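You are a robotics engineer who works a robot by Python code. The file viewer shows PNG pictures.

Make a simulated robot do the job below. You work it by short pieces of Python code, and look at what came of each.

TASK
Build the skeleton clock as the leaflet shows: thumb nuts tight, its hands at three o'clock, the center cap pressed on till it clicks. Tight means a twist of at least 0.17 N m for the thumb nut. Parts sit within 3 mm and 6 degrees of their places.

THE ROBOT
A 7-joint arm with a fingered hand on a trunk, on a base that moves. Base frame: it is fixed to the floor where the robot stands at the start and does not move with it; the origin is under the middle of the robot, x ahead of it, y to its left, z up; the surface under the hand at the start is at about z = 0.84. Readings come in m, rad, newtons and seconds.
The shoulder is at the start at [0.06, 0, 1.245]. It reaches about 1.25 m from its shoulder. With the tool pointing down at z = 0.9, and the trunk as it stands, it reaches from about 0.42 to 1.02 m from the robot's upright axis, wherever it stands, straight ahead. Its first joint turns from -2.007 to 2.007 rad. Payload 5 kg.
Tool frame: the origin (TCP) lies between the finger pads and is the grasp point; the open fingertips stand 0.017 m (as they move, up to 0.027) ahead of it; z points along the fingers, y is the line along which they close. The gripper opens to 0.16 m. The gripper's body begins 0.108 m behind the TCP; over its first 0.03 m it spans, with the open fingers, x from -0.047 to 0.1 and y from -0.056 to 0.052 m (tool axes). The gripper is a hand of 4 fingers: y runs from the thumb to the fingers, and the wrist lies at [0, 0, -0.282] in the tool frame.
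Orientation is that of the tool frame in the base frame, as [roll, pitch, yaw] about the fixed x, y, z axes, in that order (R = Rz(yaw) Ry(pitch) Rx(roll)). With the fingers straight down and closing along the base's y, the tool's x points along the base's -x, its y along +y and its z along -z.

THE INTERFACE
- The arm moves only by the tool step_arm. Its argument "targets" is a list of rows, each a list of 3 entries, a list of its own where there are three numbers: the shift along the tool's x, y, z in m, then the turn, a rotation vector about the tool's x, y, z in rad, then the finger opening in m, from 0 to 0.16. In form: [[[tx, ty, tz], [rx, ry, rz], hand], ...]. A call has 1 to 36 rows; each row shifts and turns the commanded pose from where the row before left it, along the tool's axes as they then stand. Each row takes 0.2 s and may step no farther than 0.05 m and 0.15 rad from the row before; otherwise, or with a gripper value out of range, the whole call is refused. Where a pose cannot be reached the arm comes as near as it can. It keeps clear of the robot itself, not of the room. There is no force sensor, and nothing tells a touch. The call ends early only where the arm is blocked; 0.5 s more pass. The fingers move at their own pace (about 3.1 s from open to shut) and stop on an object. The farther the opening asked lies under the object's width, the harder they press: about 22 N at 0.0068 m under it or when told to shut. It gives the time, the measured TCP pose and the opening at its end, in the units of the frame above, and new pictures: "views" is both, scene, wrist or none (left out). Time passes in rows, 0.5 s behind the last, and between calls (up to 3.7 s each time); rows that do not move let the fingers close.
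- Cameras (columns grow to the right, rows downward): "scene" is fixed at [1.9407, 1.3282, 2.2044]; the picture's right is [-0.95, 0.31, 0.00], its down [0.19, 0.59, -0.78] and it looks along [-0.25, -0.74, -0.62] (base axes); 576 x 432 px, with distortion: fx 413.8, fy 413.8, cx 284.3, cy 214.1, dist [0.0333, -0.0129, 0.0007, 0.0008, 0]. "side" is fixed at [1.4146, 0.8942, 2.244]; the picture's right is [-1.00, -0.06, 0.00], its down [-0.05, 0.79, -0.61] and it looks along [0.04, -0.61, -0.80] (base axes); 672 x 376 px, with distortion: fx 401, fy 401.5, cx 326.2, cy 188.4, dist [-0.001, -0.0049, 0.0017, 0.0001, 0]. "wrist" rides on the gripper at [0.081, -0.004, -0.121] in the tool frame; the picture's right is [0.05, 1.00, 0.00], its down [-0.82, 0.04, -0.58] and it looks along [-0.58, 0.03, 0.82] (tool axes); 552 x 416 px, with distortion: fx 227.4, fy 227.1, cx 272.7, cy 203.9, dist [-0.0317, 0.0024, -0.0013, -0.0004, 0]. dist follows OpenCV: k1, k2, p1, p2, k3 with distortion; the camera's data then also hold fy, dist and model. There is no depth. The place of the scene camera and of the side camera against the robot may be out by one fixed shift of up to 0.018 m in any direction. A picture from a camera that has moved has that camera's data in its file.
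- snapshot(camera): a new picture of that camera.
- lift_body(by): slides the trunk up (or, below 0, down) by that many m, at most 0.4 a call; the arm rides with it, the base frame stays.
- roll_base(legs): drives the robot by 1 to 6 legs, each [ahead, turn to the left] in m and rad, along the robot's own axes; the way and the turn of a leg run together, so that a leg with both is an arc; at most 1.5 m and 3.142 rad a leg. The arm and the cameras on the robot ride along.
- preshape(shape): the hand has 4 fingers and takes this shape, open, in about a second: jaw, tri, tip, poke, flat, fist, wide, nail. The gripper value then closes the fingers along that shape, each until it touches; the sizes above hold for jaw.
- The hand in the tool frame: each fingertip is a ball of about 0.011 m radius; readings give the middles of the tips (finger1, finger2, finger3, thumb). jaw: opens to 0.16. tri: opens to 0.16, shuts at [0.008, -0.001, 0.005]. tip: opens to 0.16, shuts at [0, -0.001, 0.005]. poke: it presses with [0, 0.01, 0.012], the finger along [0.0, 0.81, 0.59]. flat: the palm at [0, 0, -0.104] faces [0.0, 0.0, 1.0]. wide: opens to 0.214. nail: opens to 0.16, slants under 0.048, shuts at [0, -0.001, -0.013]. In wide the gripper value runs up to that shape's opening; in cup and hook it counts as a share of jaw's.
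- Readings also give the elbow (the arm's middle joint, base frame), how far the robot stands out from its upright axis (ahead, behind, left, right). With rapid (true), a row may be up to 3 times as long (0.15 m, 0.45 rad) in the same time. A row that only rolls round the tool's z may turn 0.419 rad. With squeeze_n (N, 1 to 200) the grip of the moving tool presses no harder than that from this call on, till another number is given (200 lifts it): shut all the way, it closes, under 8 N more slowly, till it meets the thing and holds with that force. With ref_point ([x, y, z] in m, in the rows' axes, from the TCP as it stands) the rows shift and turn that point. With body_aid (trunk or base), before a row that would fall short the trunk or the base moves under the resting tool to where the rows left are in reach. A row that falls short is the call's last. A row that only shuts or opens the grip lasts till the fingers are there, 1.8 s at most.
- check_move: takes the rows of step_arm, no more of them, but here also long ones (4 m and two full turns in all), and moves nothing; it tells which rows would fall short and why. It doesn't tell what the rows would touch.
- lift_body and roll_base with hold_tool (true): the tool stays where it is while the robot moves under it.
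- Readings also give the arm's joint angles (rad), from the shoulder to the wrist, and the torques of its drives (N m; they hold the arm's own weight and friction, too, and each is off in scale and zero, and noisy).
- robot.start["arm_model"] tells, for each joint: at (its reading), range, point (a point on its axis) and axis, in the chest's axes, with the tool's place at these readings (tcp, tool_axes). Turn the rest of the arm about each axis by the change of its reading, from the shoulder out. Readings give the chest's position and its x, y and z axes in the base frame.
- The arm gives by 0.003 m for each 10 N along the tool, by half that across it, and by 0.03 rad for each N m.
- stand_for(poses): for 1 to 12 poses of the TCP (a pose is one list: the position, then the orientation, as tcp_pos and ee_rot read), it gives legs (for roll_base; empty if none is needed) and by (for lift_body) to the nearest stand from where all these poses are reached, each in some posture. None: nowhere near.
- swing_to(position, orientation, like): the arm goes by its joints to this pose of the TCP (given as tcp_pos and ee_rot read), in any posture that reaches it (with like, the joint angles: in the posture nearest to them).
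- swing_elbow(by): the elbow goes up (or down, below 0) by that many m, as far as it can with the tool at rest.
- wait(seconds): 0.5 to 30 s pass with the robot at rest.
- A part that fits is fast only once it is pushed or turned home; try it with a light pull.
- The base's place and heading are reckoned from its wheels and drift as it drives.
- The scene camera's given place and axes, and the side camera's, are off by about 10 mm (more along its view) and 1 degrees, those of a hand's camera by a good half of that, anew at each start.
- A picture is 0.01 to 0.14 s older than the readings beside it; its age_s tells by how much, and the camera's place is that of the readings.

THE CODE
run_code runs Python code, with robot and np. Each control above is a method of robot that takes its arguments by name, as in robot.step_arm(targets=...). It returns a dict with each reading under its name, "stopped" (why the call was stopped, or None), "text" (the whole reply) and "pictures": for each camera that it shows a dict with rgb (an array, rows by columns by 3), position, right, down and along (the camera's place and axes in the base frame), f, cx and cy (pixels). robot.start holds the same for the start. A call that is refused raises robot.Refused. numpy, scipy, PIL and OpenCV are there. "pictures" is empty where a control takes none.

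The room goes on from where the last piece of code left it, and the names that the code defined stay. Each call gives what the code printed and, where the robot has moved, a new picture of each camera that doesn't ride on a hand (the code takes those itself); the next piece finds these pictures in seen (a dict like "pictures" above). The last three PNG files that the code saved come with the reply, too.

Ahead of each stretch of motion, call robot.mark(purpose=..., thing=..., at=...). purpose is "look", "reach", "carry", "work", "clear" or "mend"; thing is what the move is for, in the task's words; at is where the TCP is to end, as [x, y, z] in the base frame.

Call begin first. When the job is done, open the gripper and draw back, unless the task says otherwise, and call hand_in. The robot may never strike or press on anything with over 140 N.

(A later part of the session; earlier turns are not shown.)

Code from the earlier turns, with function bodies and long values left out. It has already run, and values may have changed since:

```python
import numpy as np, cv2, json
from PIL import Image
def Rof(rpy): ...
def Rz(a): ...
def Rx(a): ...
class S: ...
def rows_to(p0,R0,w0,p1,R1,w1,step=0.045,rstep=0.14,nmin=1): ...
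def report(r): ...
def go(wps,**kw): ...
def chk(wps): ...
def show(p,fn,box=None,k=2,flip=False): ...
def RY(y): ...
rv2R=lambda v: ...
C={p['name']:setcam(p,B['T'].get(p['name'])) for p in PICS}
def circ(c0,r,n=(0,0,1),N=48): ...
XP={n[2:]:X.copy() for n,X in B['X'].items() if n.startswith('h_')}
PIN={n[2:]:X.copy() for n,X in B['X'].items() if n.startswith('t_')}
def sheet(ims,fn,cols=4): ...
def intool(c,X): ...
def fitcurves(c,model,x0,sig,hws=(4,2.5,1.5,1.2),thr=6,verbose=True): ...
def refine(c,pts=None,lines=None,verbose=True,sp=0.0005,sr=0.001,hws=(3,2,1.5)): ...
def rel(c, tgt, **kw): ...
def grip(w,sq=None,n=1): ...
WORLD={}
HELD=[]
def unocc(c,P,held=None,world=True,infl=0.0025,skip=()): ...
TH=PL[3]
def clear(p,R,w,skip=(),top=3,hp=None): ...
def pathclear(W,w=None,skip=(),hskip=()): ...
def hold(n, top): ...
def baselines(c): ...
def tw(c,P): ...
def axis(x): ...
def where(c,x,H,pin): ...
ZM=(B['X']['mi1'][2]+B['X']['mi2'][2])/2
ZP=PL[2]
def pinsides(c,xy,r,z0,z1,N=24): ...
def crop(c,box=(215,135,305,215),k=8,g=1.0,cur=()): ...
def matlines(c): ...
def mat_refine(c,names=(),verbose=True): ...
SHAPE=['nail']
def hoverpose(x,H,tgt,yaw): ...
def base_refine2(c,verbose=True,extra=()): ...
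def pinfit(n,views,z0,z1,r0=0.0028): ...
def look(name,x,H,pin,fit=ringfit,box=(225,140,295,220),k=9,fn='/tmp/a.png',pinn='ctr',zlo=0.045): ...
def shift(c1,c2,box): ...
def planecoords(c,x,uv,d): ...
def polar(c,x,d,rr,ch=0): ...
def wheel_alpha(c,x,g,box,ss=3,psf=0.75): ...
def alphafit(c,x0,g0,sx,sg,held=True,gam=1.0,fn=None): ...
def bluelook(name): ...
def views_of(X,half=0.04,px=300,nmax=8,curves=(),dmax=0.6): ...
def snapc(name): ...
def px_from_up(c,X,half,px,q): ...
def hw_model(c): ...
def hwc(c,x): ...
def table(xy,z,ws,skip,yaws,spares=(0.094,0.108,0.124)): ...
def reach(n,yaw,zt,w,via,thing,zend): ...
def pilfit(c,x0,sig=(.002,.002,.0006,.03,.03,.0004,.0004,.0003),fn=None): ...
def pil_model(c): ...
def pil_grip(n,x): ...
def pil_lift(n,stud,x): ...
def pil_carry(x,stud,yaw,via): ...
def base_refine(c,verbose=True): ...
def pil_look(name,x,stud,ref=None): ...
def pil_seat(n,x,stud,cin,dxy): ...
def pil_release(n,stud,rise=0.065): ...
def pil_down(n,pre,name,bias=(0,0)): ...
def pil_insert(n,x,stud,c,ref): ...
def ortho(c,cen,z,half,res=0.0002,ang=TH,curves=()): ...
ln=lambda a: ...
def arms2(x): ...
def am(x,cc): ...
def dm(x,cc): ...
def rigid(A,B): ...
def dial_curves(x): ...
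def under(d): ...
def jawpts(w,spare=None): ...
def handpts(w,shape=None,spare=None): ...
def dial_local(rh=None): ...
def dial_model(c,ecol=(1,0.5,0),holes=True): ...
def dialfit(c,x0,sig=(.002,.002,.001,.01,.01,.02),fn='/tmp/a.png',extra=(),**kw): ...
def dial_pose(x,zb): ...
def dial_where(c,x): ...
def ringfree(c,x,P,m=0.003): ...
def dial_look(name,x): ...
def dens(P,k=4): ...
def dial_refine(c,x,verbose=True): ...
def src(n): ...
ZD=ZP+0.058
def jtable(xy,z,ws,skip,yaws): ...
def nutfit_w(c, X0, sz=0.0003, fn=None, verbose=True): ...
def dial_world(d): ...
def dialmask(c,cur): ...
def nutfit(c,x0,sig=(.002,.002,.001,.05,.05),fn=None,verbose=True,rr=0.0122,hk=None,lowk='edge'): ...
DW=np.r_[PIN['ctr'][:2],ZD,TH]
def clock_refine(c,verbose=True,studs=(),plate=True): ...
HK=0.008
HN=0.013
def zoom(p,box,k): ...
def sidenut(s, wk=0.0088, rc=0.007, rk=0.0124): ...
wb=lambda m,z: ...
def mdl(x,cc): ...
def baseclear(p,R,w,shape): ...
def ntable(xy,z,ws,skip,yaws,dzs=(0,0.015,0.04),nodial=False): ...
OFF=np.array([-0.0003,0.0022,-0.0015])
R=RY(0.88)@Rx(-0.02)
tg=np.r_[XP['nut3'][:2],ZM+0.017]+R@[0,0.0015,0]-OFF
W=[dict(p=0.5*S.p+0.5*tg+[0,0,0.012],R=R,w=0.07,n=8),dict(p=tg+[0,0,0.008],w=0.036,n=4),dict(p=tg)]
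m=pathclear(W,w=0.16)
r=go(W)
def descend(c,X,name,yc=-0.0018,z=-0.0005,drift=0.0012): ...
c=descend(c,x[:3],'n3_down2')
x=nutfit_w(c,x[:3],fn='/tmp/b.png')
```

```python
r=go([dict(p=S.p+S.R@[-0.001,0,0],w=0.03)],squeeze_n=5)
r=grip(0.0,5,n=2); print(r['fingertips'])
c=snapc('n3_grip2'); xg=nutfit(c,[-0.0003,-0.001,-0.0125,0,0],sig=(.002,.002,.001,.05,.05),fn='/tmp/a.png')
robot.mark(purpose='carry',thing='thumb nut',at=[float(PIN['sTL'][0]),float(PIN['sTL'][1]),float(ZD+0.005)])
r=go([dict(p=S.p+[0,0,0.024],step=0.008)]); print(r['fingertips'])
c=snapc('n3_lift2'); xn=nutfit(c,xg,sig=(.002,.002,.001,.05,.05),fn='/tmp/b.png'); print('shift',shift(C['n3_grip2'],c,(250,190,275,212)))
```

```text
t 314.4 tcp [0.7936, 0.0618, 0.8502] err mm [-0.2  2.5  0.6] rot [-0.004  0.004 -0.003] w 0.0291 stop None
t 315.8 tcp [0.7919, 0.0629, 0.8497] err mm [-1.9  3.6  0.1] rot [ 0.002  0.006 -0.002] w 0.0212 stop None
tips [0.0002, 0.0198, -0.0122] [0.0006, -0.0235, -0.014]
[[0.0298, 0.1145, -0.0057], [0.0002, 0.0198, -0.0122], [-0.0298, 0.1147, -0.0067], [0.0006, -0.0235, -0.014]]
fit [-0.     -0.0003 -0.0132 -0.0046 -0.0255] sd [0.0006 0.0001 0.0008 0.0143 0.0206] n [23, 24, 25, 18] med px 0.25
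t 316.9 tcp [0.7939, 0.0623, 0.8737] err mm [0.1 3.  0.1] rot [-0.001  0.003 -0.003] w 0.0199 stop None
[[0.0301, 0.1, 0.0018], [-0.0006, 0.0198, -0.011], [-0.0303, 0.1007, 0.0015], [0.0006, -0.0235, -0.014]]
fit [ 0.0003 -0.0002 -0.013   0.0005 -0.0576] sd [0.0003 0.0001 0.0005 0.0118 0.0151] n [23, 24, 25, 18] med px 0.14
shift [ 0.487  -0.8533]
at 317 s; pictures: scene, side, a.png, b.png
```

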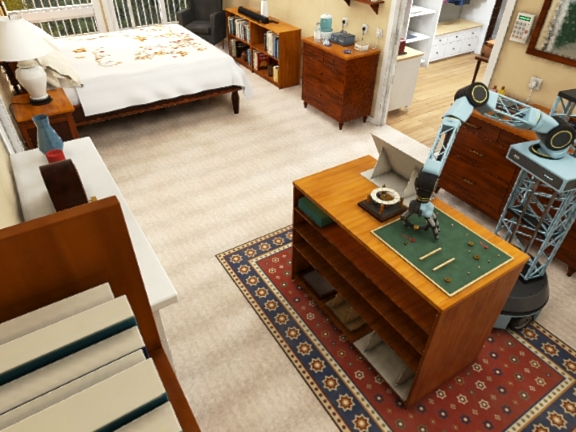

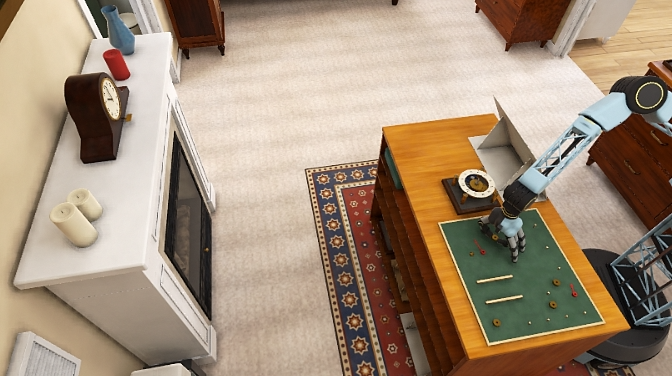

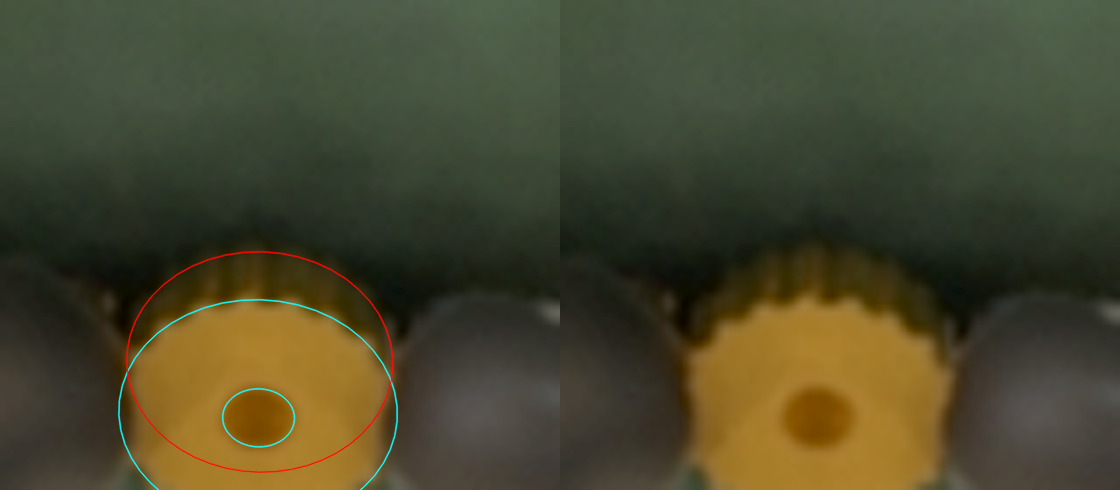

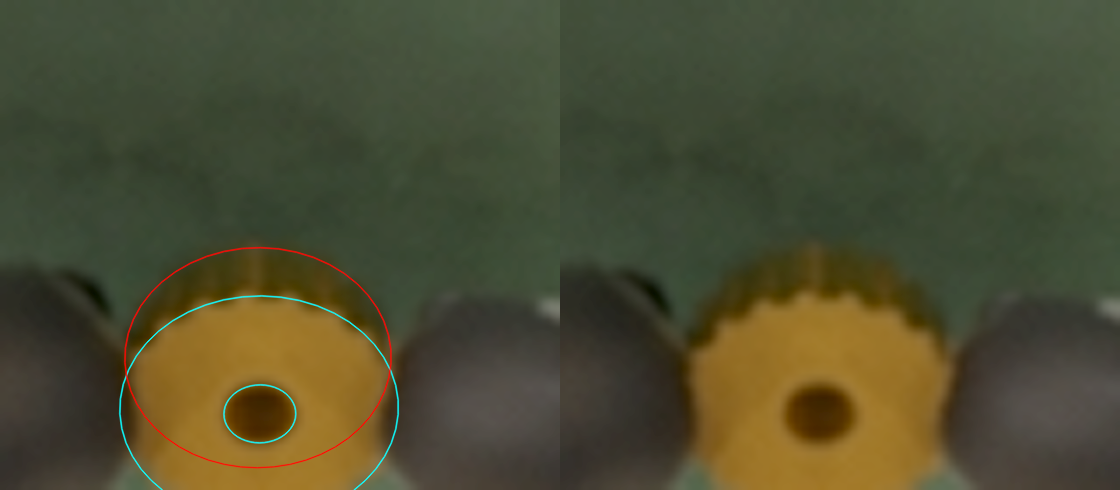

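```python
import functools
def nutshow(c,x,fn,extra=(),b=(215,150,305,235),k=6):
    a_=axis(x); sheet([crop(c,b,k,1.4,[tw(c,circ(x[:3],0.0122,a_)),tw(c,circ(x[:3],0.00315,a_)),(tw(c,circ(x[:3]+a_*HK,0.0122,a_)),(255,0,0))]+list(extra)),crop(c,b,k,1.4)],fn,2)
WORLD.pop('nut3',None); hold('nut',xn[:3]); xn[4]*=0.85
H_=hoverpose(xn,HN,PIN['sTL']+[0,0,0.019],0.85)
W=[dict(p=[0.806,0.048,0.915]),dict(p=[0.835,0.005,0.95]),dict(p=[0.876,-0.075,0.968],R=H_['R']),dict(p=H_['p']+[-0.005,0.012,0.008],step=0.03),dict(p=H_['p'],step=0.012)]
m=pathclear(W,w=0.02); r=chk(W)
assert m>8 and 'every row' in r['text']
r=go(W); print(r['fingertips'],r['joint torques'])
c=snapc('n3_h2'); show(c,'/tmp/a.png',k=2)
xn=nutfit(c,xn,sig=(.002,.002,.001,.05,.05)); nutshow(c,xn,'/tmp/b.png',pinsides(c,PIN['sTL'][:2],0.003,ZD,0.934))
```

```text
[0.806 0.048 0.915] (47.4, 'mptr', 'th0') (54.7, 'mptr', 'held')
[0.835 0.005 0.95 ] (76.5, 'mptr', 'th0') (76.2, 'mptr', 'held')
[ 0.876 -0.075  0.968] (38.9, 'pin_sTL', 'th0') (42.7, 'pin_sTL', 'held')
[ 0.887 -0.103  0.963] (28.4, 'pin_sTL', 'tnail') (28.3, 'pin_sTL', 'held')
[ 0.892 -0.115  0.955] (24.3, 'pin_sTL', 'tnail') (22.2, 'pin_sTL', 'held')
every row is in reach
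fingertips at the last pose, as now bent (base frame): [[0.797, -0.069, 0.956], [0.877, -0.1, 0.964], [0.837, -0.024, 0.956], [0.91, -0.129, 0.965]]
t 319.4 tcp [0.8908, -0.1126, 0.9522] err mm [-1.   1.9 -2.3] rot [-0.003  0.001  0.001] w 0.0197 stop None
[[0.0301, 0.1, 0.0018], [-0.0006, 0.0198, -0.011], [-0.0303, 0.1007, 0.0015], [0.0006, -0.0235, -0.014]] [-2.01, -35.8, 12.15, -3.57, -0.08, -0.03, 0.03]
fit [ 0.0003 -0.0002 -0.0131  0.0341 -0.0782] sd [0.0004 0.0001 0.0006 0.0161 0.0194] n [3, 24, 25, 18] med px 0.21
at 319 s; pictures: scene, side, a.png, b.png
```

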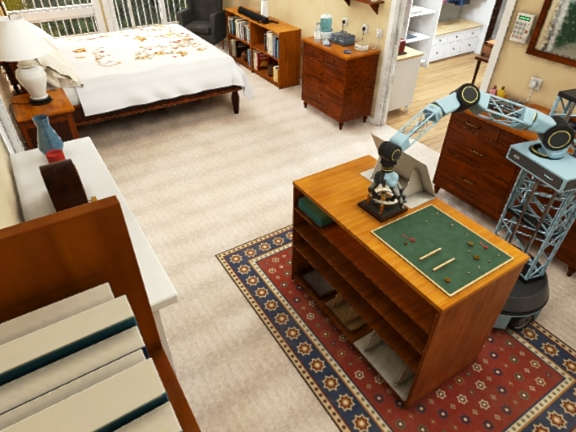

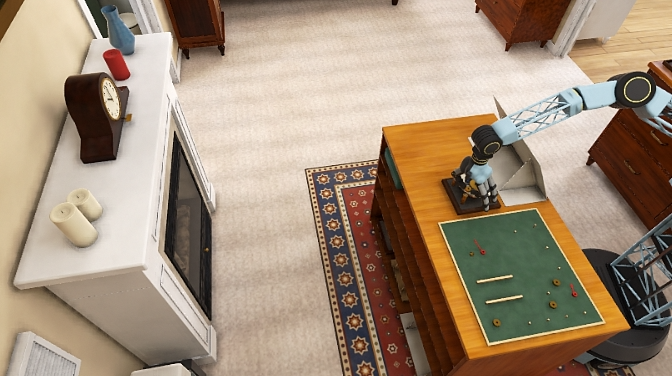

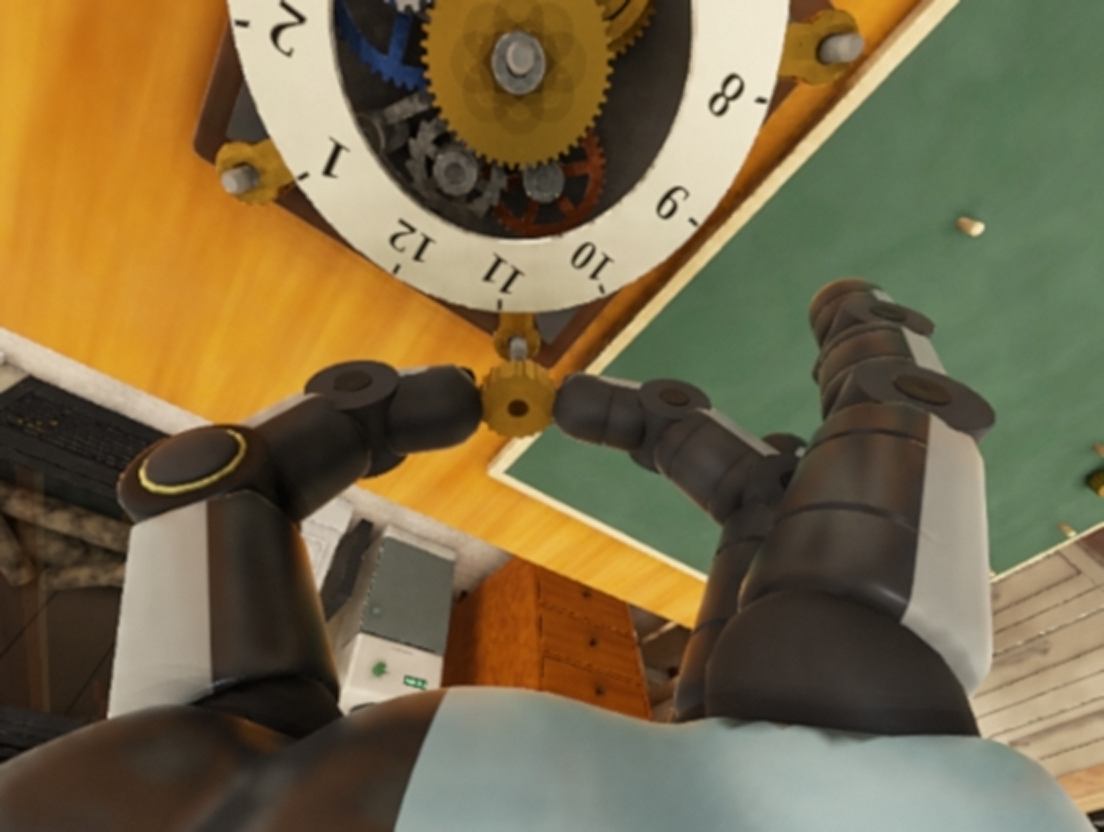

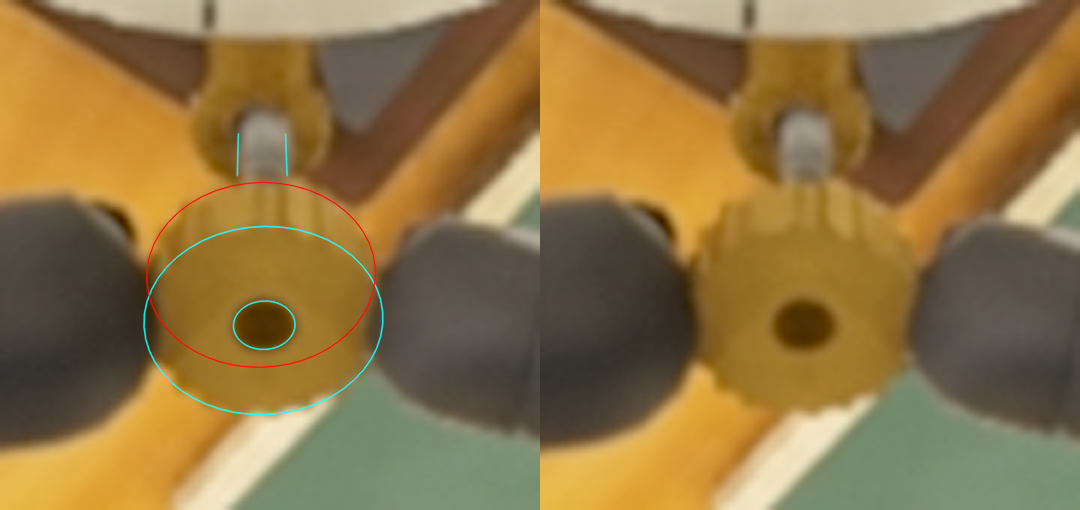

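```python
def stud_lines(c,names):
    L=[]
    for n in names:
        z0=ZD+0.002 if n!='ctr' else ZP+0.064
        for P in pinsides(c,PIN[n][:2],0.0029,z0,PIN[n][2]-0.002,N=8): L.append((P,'edge',unocc(c,P,skip=['pin_'+n,'dial','hourw','cannon','centre'],infl=0.001)))
    return L
STU=['sBL','sBR','sTL','sTR']
def withshape(c,f):
    sh=SHAPE[0]; SHAPE[0]=c.get('shp',sh); hd=list(HELD)
    if c['name'] not in HELDPICS: HELD[:]=[]
    try: return f(c)
    finally: SHAPE[0]=sh; HELD[:]=hd
HELDPICS={'n3_h2'}
res=[]
for n in ('dial_rel1','dial_up','n3_h1','n3_lost','n3_h2'):
    c=withshape(C[n],lambda c:refine(c,None,baselines(c)+stud_lines(c,STU)+matlines(c),verbose=True,sp=0.0008))
    cur=dial_world(DW); mk=withshape(c,lambda c:dialmask(c,cur))
    d=fitcurves(c,lambda d:[(P,k,m) for P,k,m in zip(dial_world([*d,TH])[:2],[(-0.3,-0.6,-1),(0.3,0.6,1)],mk)],DW[:3],[0.002,0.002,0.001],thr=15,verbose=False)
    print(n,'dial-ctr',np.round((d[:2]-PIN['ctr'][:2])*1e3,2),'top above plate',round((d[2]-ZP)*1e3,2)); res.append(d)
```

```text
refine [-0.67  0.68  0.17] [-0.5 -0.2  0.8] pts {} lines [2, 0, 2, 30, 8, 8, 8, 8, 8, 8, 8, 8, 0, 4, 8, 0] med 0.47
dial_rel1 dial-ctr [ 0.72 -0.54] top above plate 57.68
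refine [-0.05  0.52  0.24] [ 0.2 -1.6  0.4] pts {} lines [5, 1, 2, 28, 8, 8, 8, 8, 8, 8, 8, 8, 0, 8, 30, 0] med 0.33
dial_up dial-ctr [ 0.51 -0.52] top above plate 57.6
refine [-0.22 -1.42 -1.01] [ 0.6 -0.1 -0.3] pts {} lines [0, 13, 0, 0, 8, 8, 0, 0, 2, 8, 8, 8, 0, 26, 20, 40] med 0.24
n3_h1 dial-ctr [ 0.24 -0.52] top above plate 57.23
refine [-0.71 -0.59  0.35] [-0.5 -0.6 -1.7] pts {} lines [26, 5, 0, 0, 0, 0, 0, 0, 8, 8, 0, 0, 2, 27, 29, 9] med 0.3
n3_lost dial-ctr [-0.08 -0.78] top above plate 58.57
refine [ 0.14 -0.53  0.74] [ 0.2  0.3 -0. ] pts {} lines [5, 0, 4, 0, 8, 8, 0, 0, 4, 4, 8, 8, 3, 15, 25, 0] med 0.29
n3_h2 dial-ctr [ 0.17 -0.59] top above plate 57.55
at 319 s; pictures: none, as the robot has not moved
```

```python
DW=np.r_[PIN['ctr'][:2]+[0.0003,-0.00055],ZP+0.0576,TH]; ZD=DW[2]
def clock_refine(c,verbose=True,studs=None):
    studs=[s for s in STU if 'snut_'+s not in WORLD] if studs is None else studs
    cur=dial_world(DW); mk=dialmask(c,cur)
    for i in (0,1):
        mk[i]&=unocc(c,cur[i],skip=[k for k in WORLD if not(k.startswith('pin_s') or k.startswith('snut') or k in('pin_ctr','hh_on','mh_on'))],infl=0.002)
    L=[(cur[0][::2],(-0.3,-0.6,-1),mk[0][::2]),(cur[1][::2],(0.3,0.6,1),mk[1][::2])]+baselines(c)+stud_lines(c,studs)
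    return refine(c,None,L,verbose=verbose,sp=0.0008)
def borefit(c,x,sig=(.0015,.0015,.0004),verbose=False):
    m=lambda y:[(tw(c,circ(y[:3],0.00315,axis(x),N=24)),(1,1,0.3),None)]
    y=fitcurves(c,m,x[:3],sig,hws=(2.5,1.5,1.2),thr=4,verbose=verbose); return np.r_[y,x[3:5]]
def nutlook(name,s,x,snapit=True,fn='/tmp/a.png',sz=0.0004):
    c=clock_refine(snapc(name) if snapit else C[name]); x=borefit(c,x,sig=(.0015,.0015,sz)); print('nut in tool',np.round(x[:3]*1e3,2)); b_=where(c,x,HN,PIN[s]); print('bottom above ear',round((b_[2]-ZD)*1e3,2))
    nutshow(c,x,fn,pinsides(c,PIN[s][:2],0.003,ZD,PIN[s][2])+[circ(np.r_[PIN[s][:2],ZD],0.003)]); return c,x
xn=np.array([0.0003,-0.0002,-0.013,0.005,-0.06])
c,xn=nutlook('n3_h2','sTL',xn,False)
```

```text
refine [ 0.22 -0.56  0.89] [ 0.6  0.  -0.1] pts {} lines [45, 0, 5, 0, 4, 0, 8, 8, 0, 0, 4, 4, 8, 8] med 0.37
nut in tool [  0.23  -0.23 -13.11]
bottom-pin mm [ 0.08 -0.75 19.03] top-pin [ 0.02 -0.6 ] tilt [ 0.005 -0.012] bottom above plate 87.9
bottom above ear 30.26
at 319 s; pictures: a.png
```

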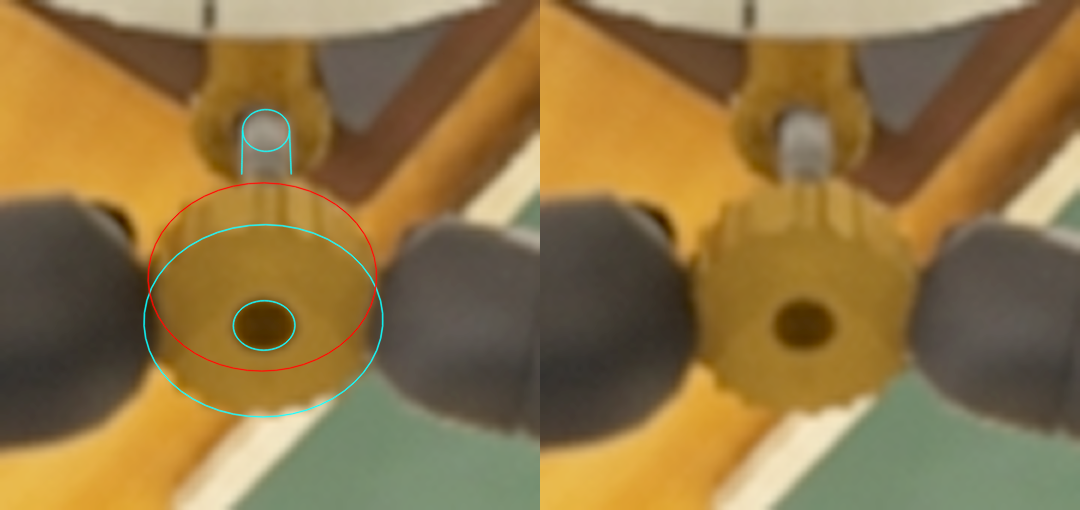

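```python
r=go([dict(p=S.p+[0,0,-0.011]),dict(p=S.p+[0,0,-0.016])])
c,xn=nutlook('n3_low','sTL',xn); print(r['joint torques'])
```

```text
t 320.3 tcp [0.8904, -0.1141, 0.9358] err mm [-1.4  0.4 -2.7] rot [-0.004 -0.001  0.001] w 0.0197 stop None
refine [-0.38  0.62  0.6 ] [ 0.8  0.1 -1.1] pts {} lines [45, 0, 3, 0, 3, 0, 8, 8, 0, 0, 0, 0, 8, 8] med 0.37
nut in tool [  0.26  -0.22 -13.16]
bottom-pin mm [-0.99 -1.58  2.89] top-pin [-1.06 -1.41] tilt [ 0.005 -0.013] bottom above plate 71.7
bottom above ear 14.12
[-1.27, -35.59, 11.77, -3.77, -0.02, 0.05, 0.06]
at 320 s; pictures: scene, side, a.png
```

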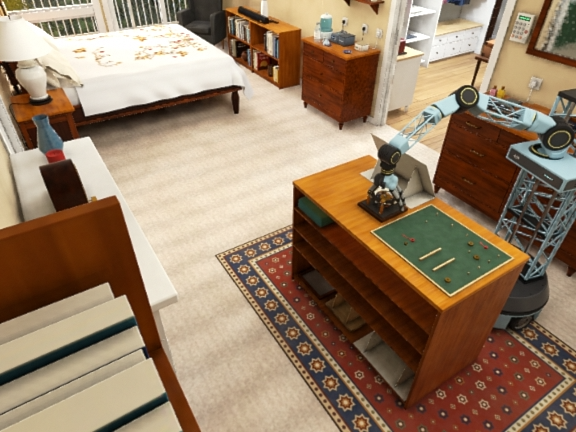

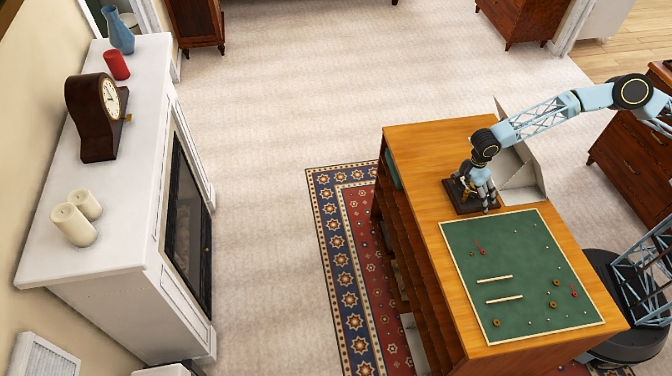

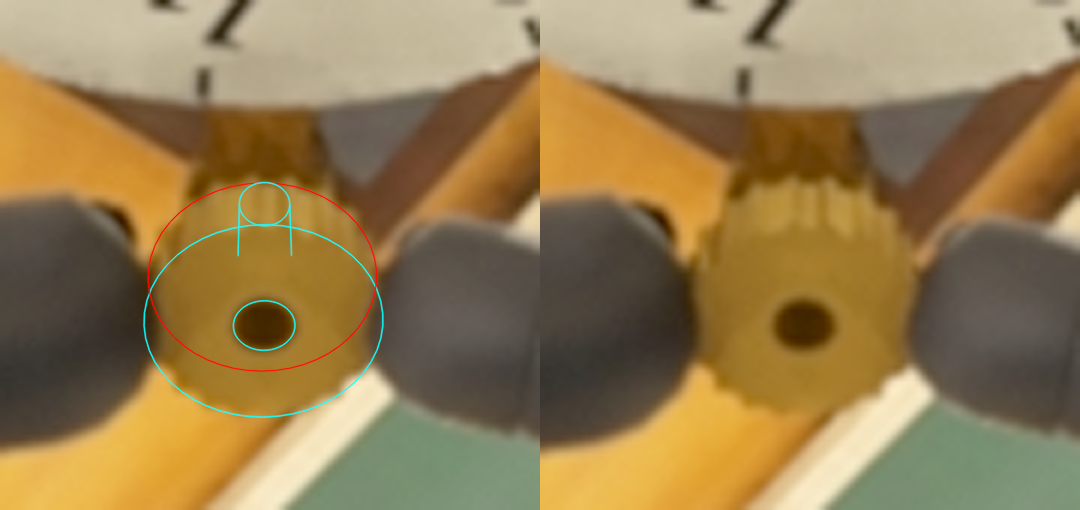

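```python
d=np.array([0.00085,0.0013,0]); p0=S.p.copy()
r=go([dict(p=p0+d+[0,0,-0.0008]),dict(p=p0+d+[0,0,-0.008],step=0.002)])
c,xn=nutlook('n3_on','sTL',xn); print(r['joint torques'],r['fingertips'])
xx=nutfit(c,xn,sig=(.002,.002,.001,.05,.05))
```

```text
t 321.9 tcp [0.891, -0.1115, 0.9288] err mm [-1.7  1.7 -1.7] rot [-0.004 -0.001  0.001] w 0.0197 stop None
refine [ 0.38 -0.39  0.07] [ 0.2  0.  -0.7] pts {} lines [44, 0, 3, 0, 2, 0, 8, 8, 0, 0, 0, 0, 8, 8] med 0.47
nut in tool [  0.23  -0.1  -13.04]
bottom-pin mm [ 0.33 -0.34 -4.81] top-pin [ 0.26 -0.17] tilt [ 0.005 -0.013] bottom above plate 64.0
bottom above ear 6.41
[-1.67, -35.12, 12.03, -3.33, -0.15, -0.27, 0.03] [[0.0301, 0.1, 0.0018], [-0.0006, 0.0198, -0.011], [-0.0303, 0.1007, 0.0015], [0.0006, -0.0235, -0.014]]
fit [ 0.0007 -0.     -0.0136  0.047  -0.0436] sd [0.0005 0.0001 0.0007 0.0141 0.0183] n [18, 24, 25, 18] med px 0.24
at 322 s; pictures: scene, side, a.png
```

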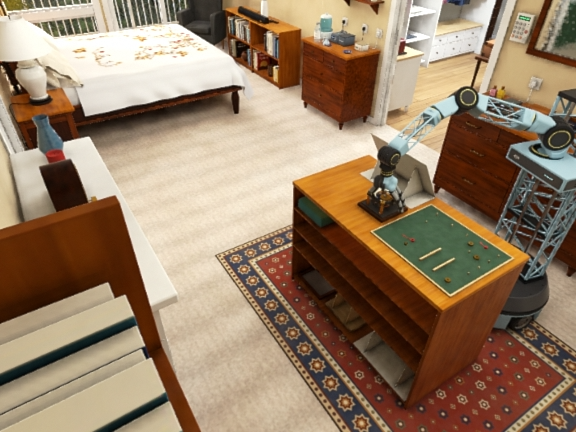

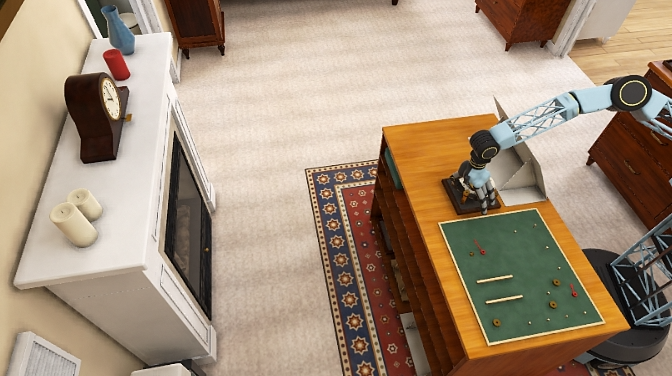

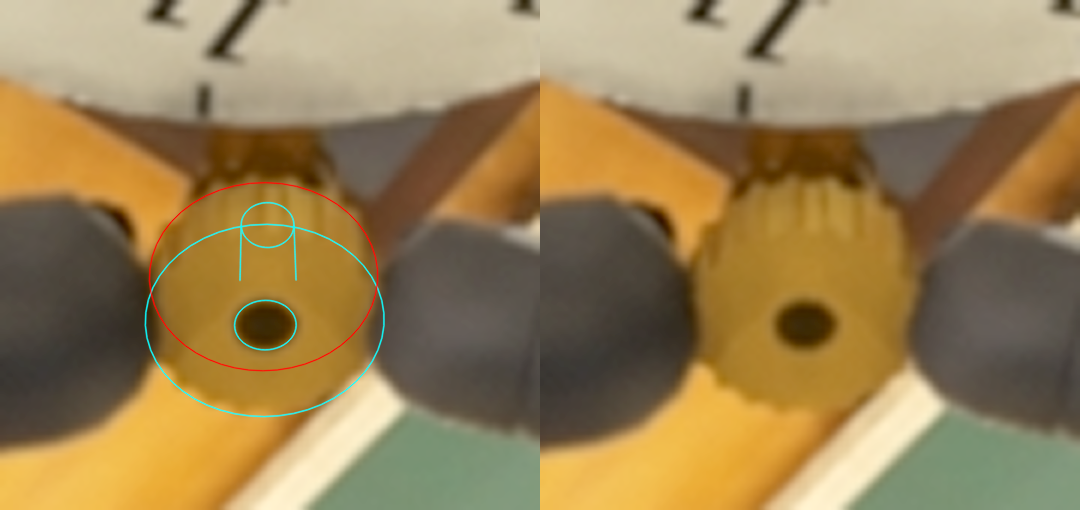

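```python
r=go([dict(p=S.p+[0,0,-0.004],step=0.002)])
c,xn=nutlook('n3_on2','sTL',xn,sz=0.001); print(r['joint torques'],r['fingertips'])
xx=nutfit(c,xn,sig=(.002,.002,.001,.05,.05))
for k in ('n3_on',): print(shift(C[k],c,(250,195,270,212)), shift(C[k],c,(190,185,232,222)), shift(C[k],c,(283,190,320,220)))
```

```text
t 322.6 tcp [0.892, -0.1119, 0.9263] err mm [-0.7  1.3 -0.2] rot [-0.004 -0.001  0.001] w 0.0209 stop None
refine [-0.75 -0.22  0.13] [ 0.6 -0.  -0.5] pts {} lines [41, 0, 3, 0, 2, 0, 8, 8, 0, 0, 0, 0, 8, 8] med 0.38
nut in tool [ -0.33   0.06 -13.5 ]
bottom-pin mm [ 0.32  0.18 -7.32] top-pin [0.24 0.36] tilt [ 0.006 -0.014] bottom above plate 61.5
bottom above ear 3.91
[-1.06, -34.59, 10.88, -3.42, -0.17, -0.22, 0.01] [[0.0301, 0.1, 0.0018], [-0.0003, 0.0204, -0.0126], [-0.0303, 0.1007, 0.0015], [0.0002, -0.0229, -0.0147]]
fit [ 0.0014  0.0002 -0.0157  0.0118 -0.0475] sd [0.0006 0.0001 0.0009 0.0148 0.0171] n [21, 24, 25, 18] med px 0.35
[0.2729 1.1682] [0.4214 0.2314] [0.0811 0.5239]
at 323 s; pictures: scene, side, a.png
```

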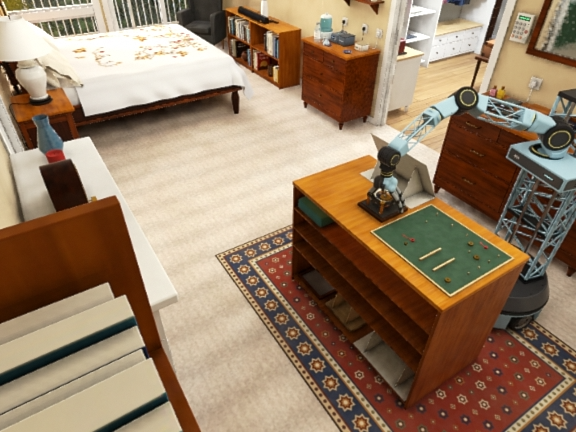

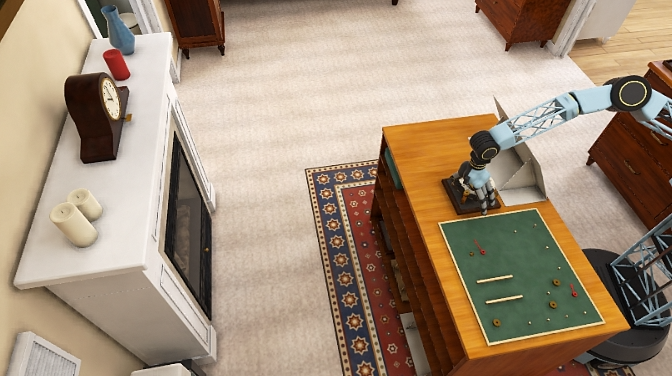

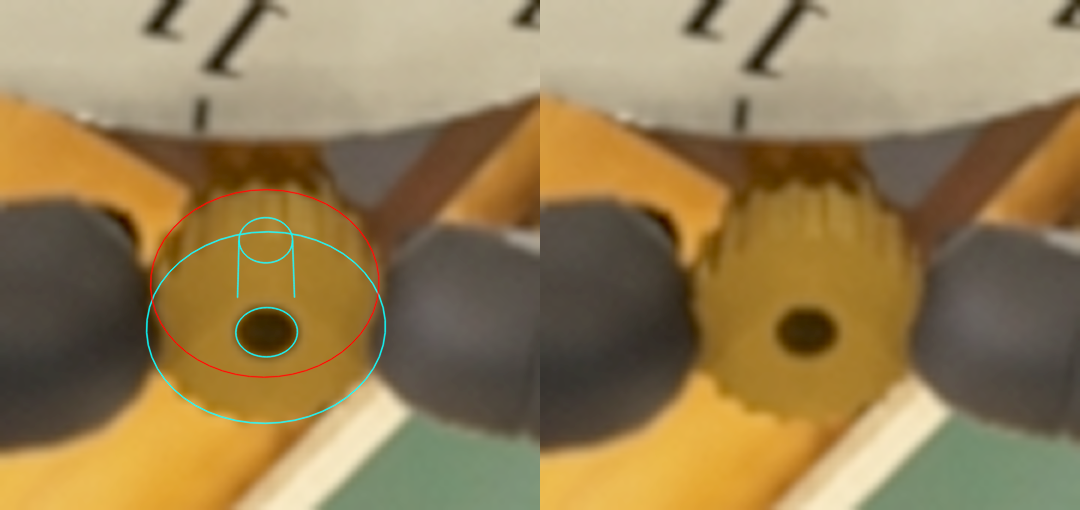

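```python
def yawof(R): v=R@[0,1,0]; return np.arctan2(-v[0],v[1])
def turnW(ang,xn,dz=0.0,rstep=0.14,w=None,dxy=(0,0)):
    # clockwise (ang>0) about the vertical through the nut's centre
    cc=S.p+S.R@xn[:3]; n=int(np.ceil(abs(ang)/rstep)); W=[]
    for i in range(1,n+1):
        Q=Rz(-ang*i/n); d=dict(p=cc+Q@(S.p-cc)+np.r_[dxy,dz]*i/n,R=Q@S.R,rstep=0.149)
        if w is not None: d['w']=w
        W.append(d)
    return W
def status(name,s,x,fn='/tmp/a.png'):
    r=S.last; c=clock_refine(snapc(name),verbose=False)
    # nut on its stud: only its height is free
    m=lambda y:[(circ([PIN[s][0]+y[1],PIN[s][1]+y[2],y[0]],0.00315,(0,0,-1),N=24),(1,1,0.3),None)]
    y=fitcurves(c,m,[tw(c,x[:3])[2],0,0],[0.004,0.0002,0.0002],hws=(3,1.5,1.2),thr=4,verbose=False); X=np.r_[PIN[s][:2]+y[1:],y[0]]
    print(name,'yaw',round(yawof(c['T'][1]),2),'nut bottom above ear',round((y[0]-HN-ZD)*1e3,2),'tcp above dial',round((c['T'][0][2]-ZD)*1e3,2),'nut in tool',np.round(intool(c,X)*1e3,1),'tq',r['joint torques'],'w',r['width'],'spares',r['fingertips'][0],r['fingertips'][2])
    b=(205,140,315,240); sheet([crop(c,b,5,1.4,[circ(X,0.0122),circ(X,0.00315)]),crop(c,b,5,1.4)],fn,2); return c,intool(c,X)
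c,xt=status('n3_on2b','sTL',xn)
robot.mark(purpose='work',thing='thumb nut (screw on, far left)',at=[float(PIN['sTL'][0]),float(PIN['sTL'][1]),float(ZD+0.002)])
xn[:3]=[0,0,-0.0135]
r=go(turnW(1.5,xn,dz=-0.0003),squeeze_n=10)
c,xt=status('n3_t1','sTL',xn)
```

```text
n3_on2b yaw 0.85 nut bottom above ear 4.46 tcp above dial 3.42 nut in tool [  0.1   0.1 -14. ] tq [-1.06, -34.59, 10.88, -3.42, -0.17, -0.22, 0.01] w 0.0209 spares [0.0301, 0.1, 0.0018] [-0.0303, 0.1007, 0.0015]
t 325.2 tcp [0.8924, -0.1118, 0.9259] err mm [-1.2  1.4 -0.3] rot [ 0.002  0.    -0.008] w 0.0194 stop None
n3_t1 yaw -0.66 nut bottom above ear 3.48 tcp above dial 2.87 nut in tool [ -0.8  -1.1 -13.7] tq [-3.53, -34.26, 9.05, -4.01, 0.41, -0.23, 0.07] w 0.0194 spares [0.0301, 0.0934, 0.0035] [-0.0302, 0.0953, 0.0033]
at 325 s; pictures: scene, side, a.png
```

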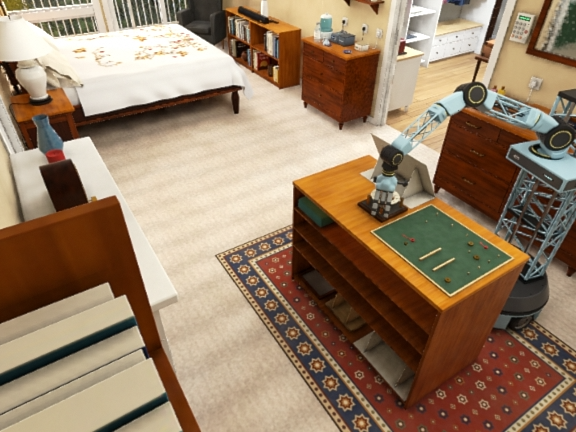

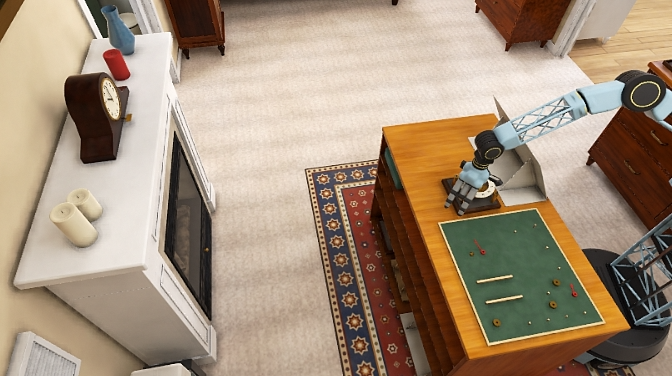

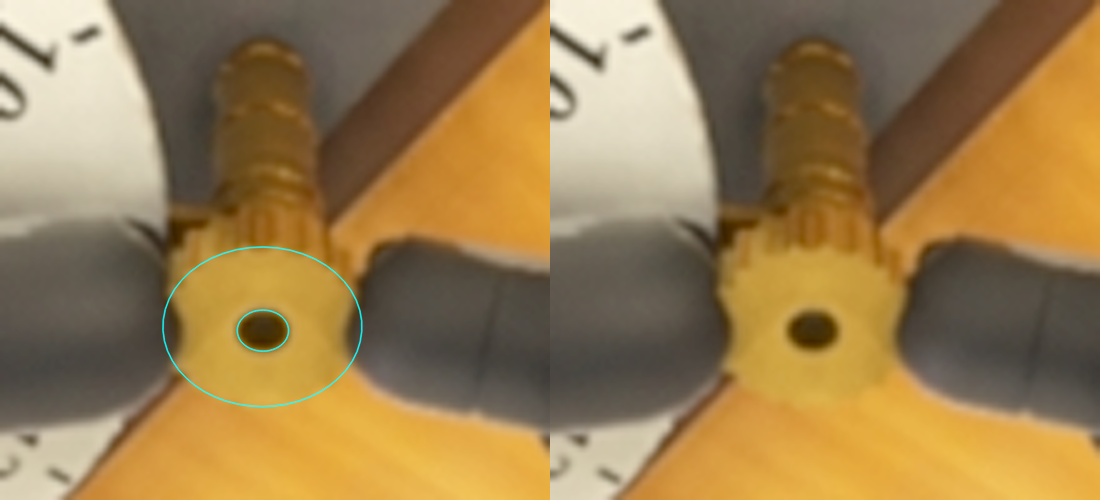

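```python
r=go(turnW(1.5,xn,dz=-0.001))
c,xt=status('n3_t2','sTL',xn); print(r["joints allow a turn about the tool's z of"])
```

```text
t 327.8 tcp [0.8929, -0.1133, 0.9245] err mm [-0.8  0.7 -0.7] rot [ 0.004 -0.002 -0.006] w 0.0195 stop None
n3_t2 yaw -2.15 nut bottom above ear 3.29 tcp above dial 1.7 nut in tool [ -1.3  -0.1 -14.6] tq [-6.21, -32.81, 4.93, -4.99, 0.51, -0.01, 0.11] w 0.0195 spares [0.0301, 0.0934, 0.0035] [-0.0302, 0.0953, 0.0033]
[2.967, -4.014]
at 328 s; pictures: scene, side, a.png
```

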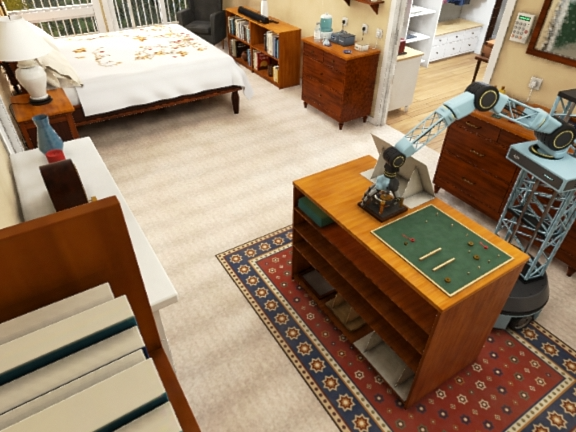

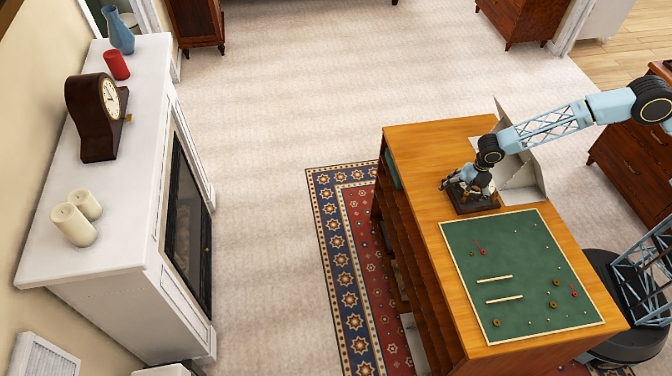

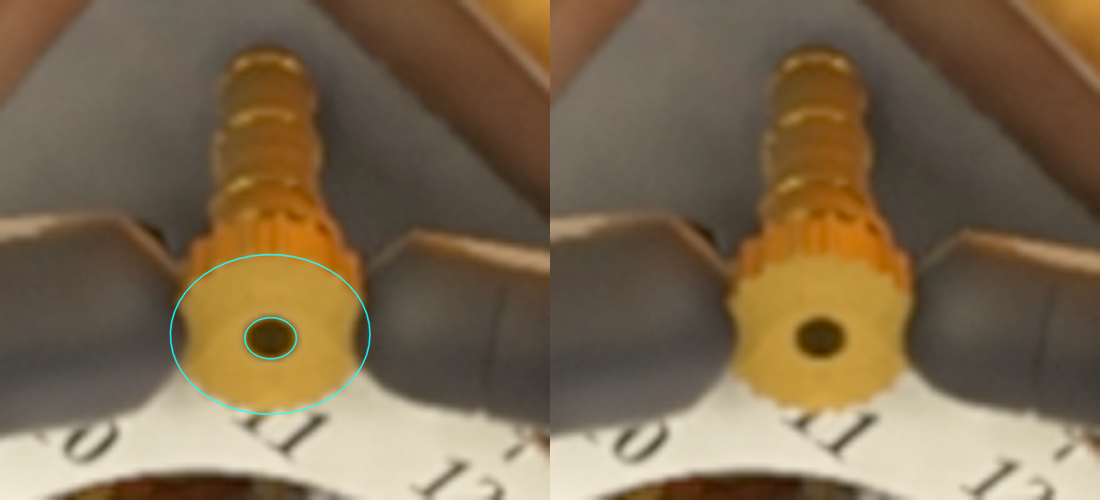

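```python
def roll(ang,step=0.28,w=None,**kw):
    # pure roll about the tool's z; ang>0 is clockwise seen from above
    n=int(np.ceil(abs(ang)/step-1e-9)); w=S.w if w is None else w
    r=robot.step_arm(targets=[[[0,0,0],[0,0,ang/n],w]]*n,**kw); S.last=r; S.w=w
    if r['stopped']: print('STOPPED',r['text']); S.p=np.array(r['tcp_pos']); S.R=Rof(r['ee_rot']); return r
    S.R=S.R@Rz(ang); report(r); return r
def rollrows(ang,step,w):
    n=int(np.ceil(abs(ang)/step-1e-9)); return [[[0,0,0],[0,0,ang/n],w]]*n
def runrows(rows,**kw):
    r=robot.step_arm(targets=rows,**kw); S.last=r
    if r['stopped']: print('STOPPED',r['text']); S.p=np.array(r['tcp_pos']); S.R=Rof(r['ee_rot']); return r
    for t,v,w in rows: S.p=S.p+S.R@np.array(t); S.R=S.R@rv2R(np.array(v,float)); S.w=w
    report(r); return r
def windback(s,ang,h,err,wo=0.034):
    # open, level over the stud, roll back
    y0=yawof(S.R); p1=np.r_[PIN[s][:2],ZD+h]-err
    rows=[[[0,0,0],[0,0,0],wo]]+rows_to(S.p,S.R,wo,p1,RY(y0),wo,0.045,0.14,1)+rollrows(-ang,0.41,wo)
    return runrows(rows)
for n_ in ('n3_on','n3_on2b','n3_t1','n3_t2'):
    c=clock_refine(C[n_],verbose=False); print(n_,np.round((c['T'][0]-C[n_]['tp'])*1e3,2))
for yw in np.arange(-2.15,0.86,0.3):
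    print(round(yw,2),min(clear(np.r_[PIN['sTL'][:2],ZD+0.002],RY(yw),0,skip=['dial','pin_sTL','pil_sTL'],top=1,hp=handpts(0.034,spare=sp))[0] for sp in (0.093,0.11,0.124)),end='; ')
ERR=np.array([-0.0011,0.0012,-0.0015])
r=windback('sTL',3.0,0.0025,ERR)
c,xt=status('n3_b1','sTL',xn)
```

```text
n3_on [ 0.81 -1.09  0.37]
n3_on2b [-0.46 -0.68 -0.11]
n3_t1 [ 0.01  0.63 -0.26]
n3_t2 [ 0.29  0.92 -0.03]
-2.15 (22.0, 'pil_sTR', 'f30'); -1.85 (37.6, 'copper', 'tnail'); -1.55 (33.8, 'copper', 'th0'); -1.25 (26.0, 'hourw', 'th0'); -0.95 (12.8, 'pin_ctr', 'th1'); -0.65 (7.9, 'pin_ctr', 'th1'); -0.35 (18.3, 'pin_ctr', 'th1'); -0.05 (23.8, 'esc', 'th0'); 0.25 (29.3, 'pin_sTR', 'th1'); 0.55 (34.4, 'pin_sTR', 'th1'); 0.85 (42.0, 'anchor', 'th0'); t 331.7 tcp [0.8931, -0.1134, 0.9249] err mm [ 0.   0.9 -1.9] rot [-0.     0.003  0.001] w 0.0343 stop None
n3_b1 yaw 0.85 nut bottom above ear 4.06 tcp above dial 2.53 nut in tool [  0.3   0.8 -14.5] tq [-2.27, -35.1, 10.92, -3.22, -0.05, 0.02, -0.05] w 0.0343 spares [0.0295, 0.1241, -0.0151] [-0.0302, 0.1241, -0.0151]
at 332 s; pictures: scene, side, a.png
```

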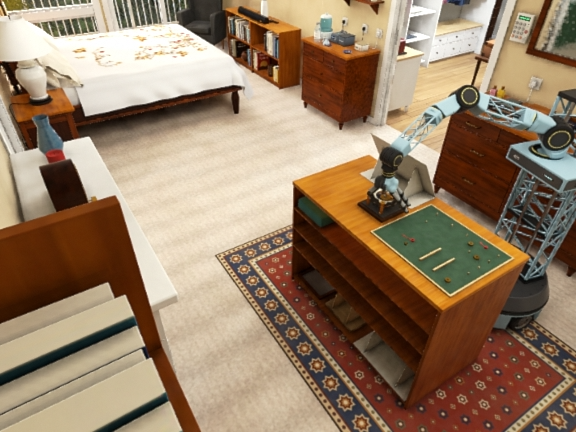

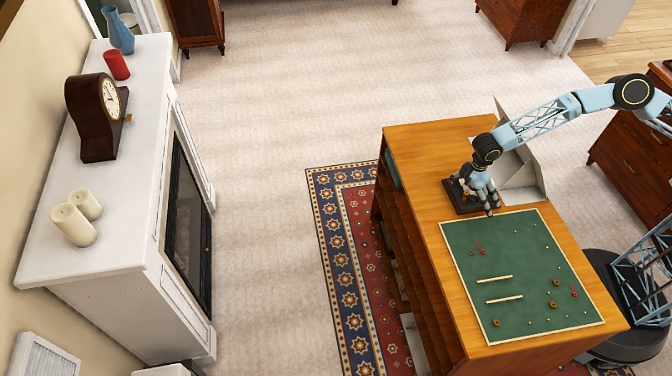

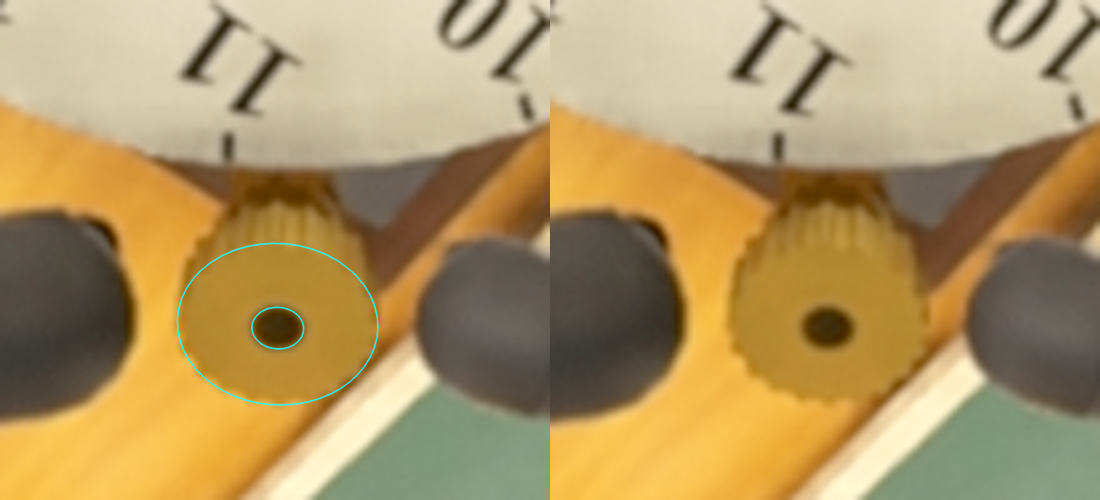

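```python
r=runrows([[[0,0,0],[0,0,0],0.0]]+rollrows(1.5,0.25,0.0),squeeze_n=10)
c,xt=status('n3_t3','sTL',xn,'/tmp/a.png')
if r['joint torques'][6]<0.25:
    r=roll(1.5,0.25); c,xt=status('n3_t4','sTL',xn,'/tmp/b.png')
```

```text
t 334.4 tcp [0.8936, -0.1134, 0.9252] err mm [ 0.5  0.9 -1.6] rot [ 0.004 -0.001 -0.007] w 0.019 stop None
n3_t3 yaw -0.66 nut bottom above ear 2.99 tcp above dial 2.33 nut in tool [ -0.1  -0.9 -13.7] tq [-3.08, -35.52, 8.62, -4.86, 0.12, 0.05, -0.1] w 0.019 spares [0.03, 0.0949, 0.0039] [-0.0299, 0.0953, 0.0038]
t 336.0 tcp [0.8924, -0.1134, 0.9258] err mm [-0.7  0.9 -1. ] rot [ 0.004 -0.002  0.   ] w 0.0186 stop None
n3_t4 yaw -2.15 nut bottom above ear 3.18 tcp above dial 2.37 nut in tool [ -0.5  -0.8 -13.8] tq [-5.16, -37.48, 5.86, -6.6, 0.47, -0.32, 0.12] w 0.0186 spares [0.03, 0.0949, 0.0039] [-0.0299, 0.0953, 0.0038]
at 336 s; pictures: scene, side, a.png, b.png
```

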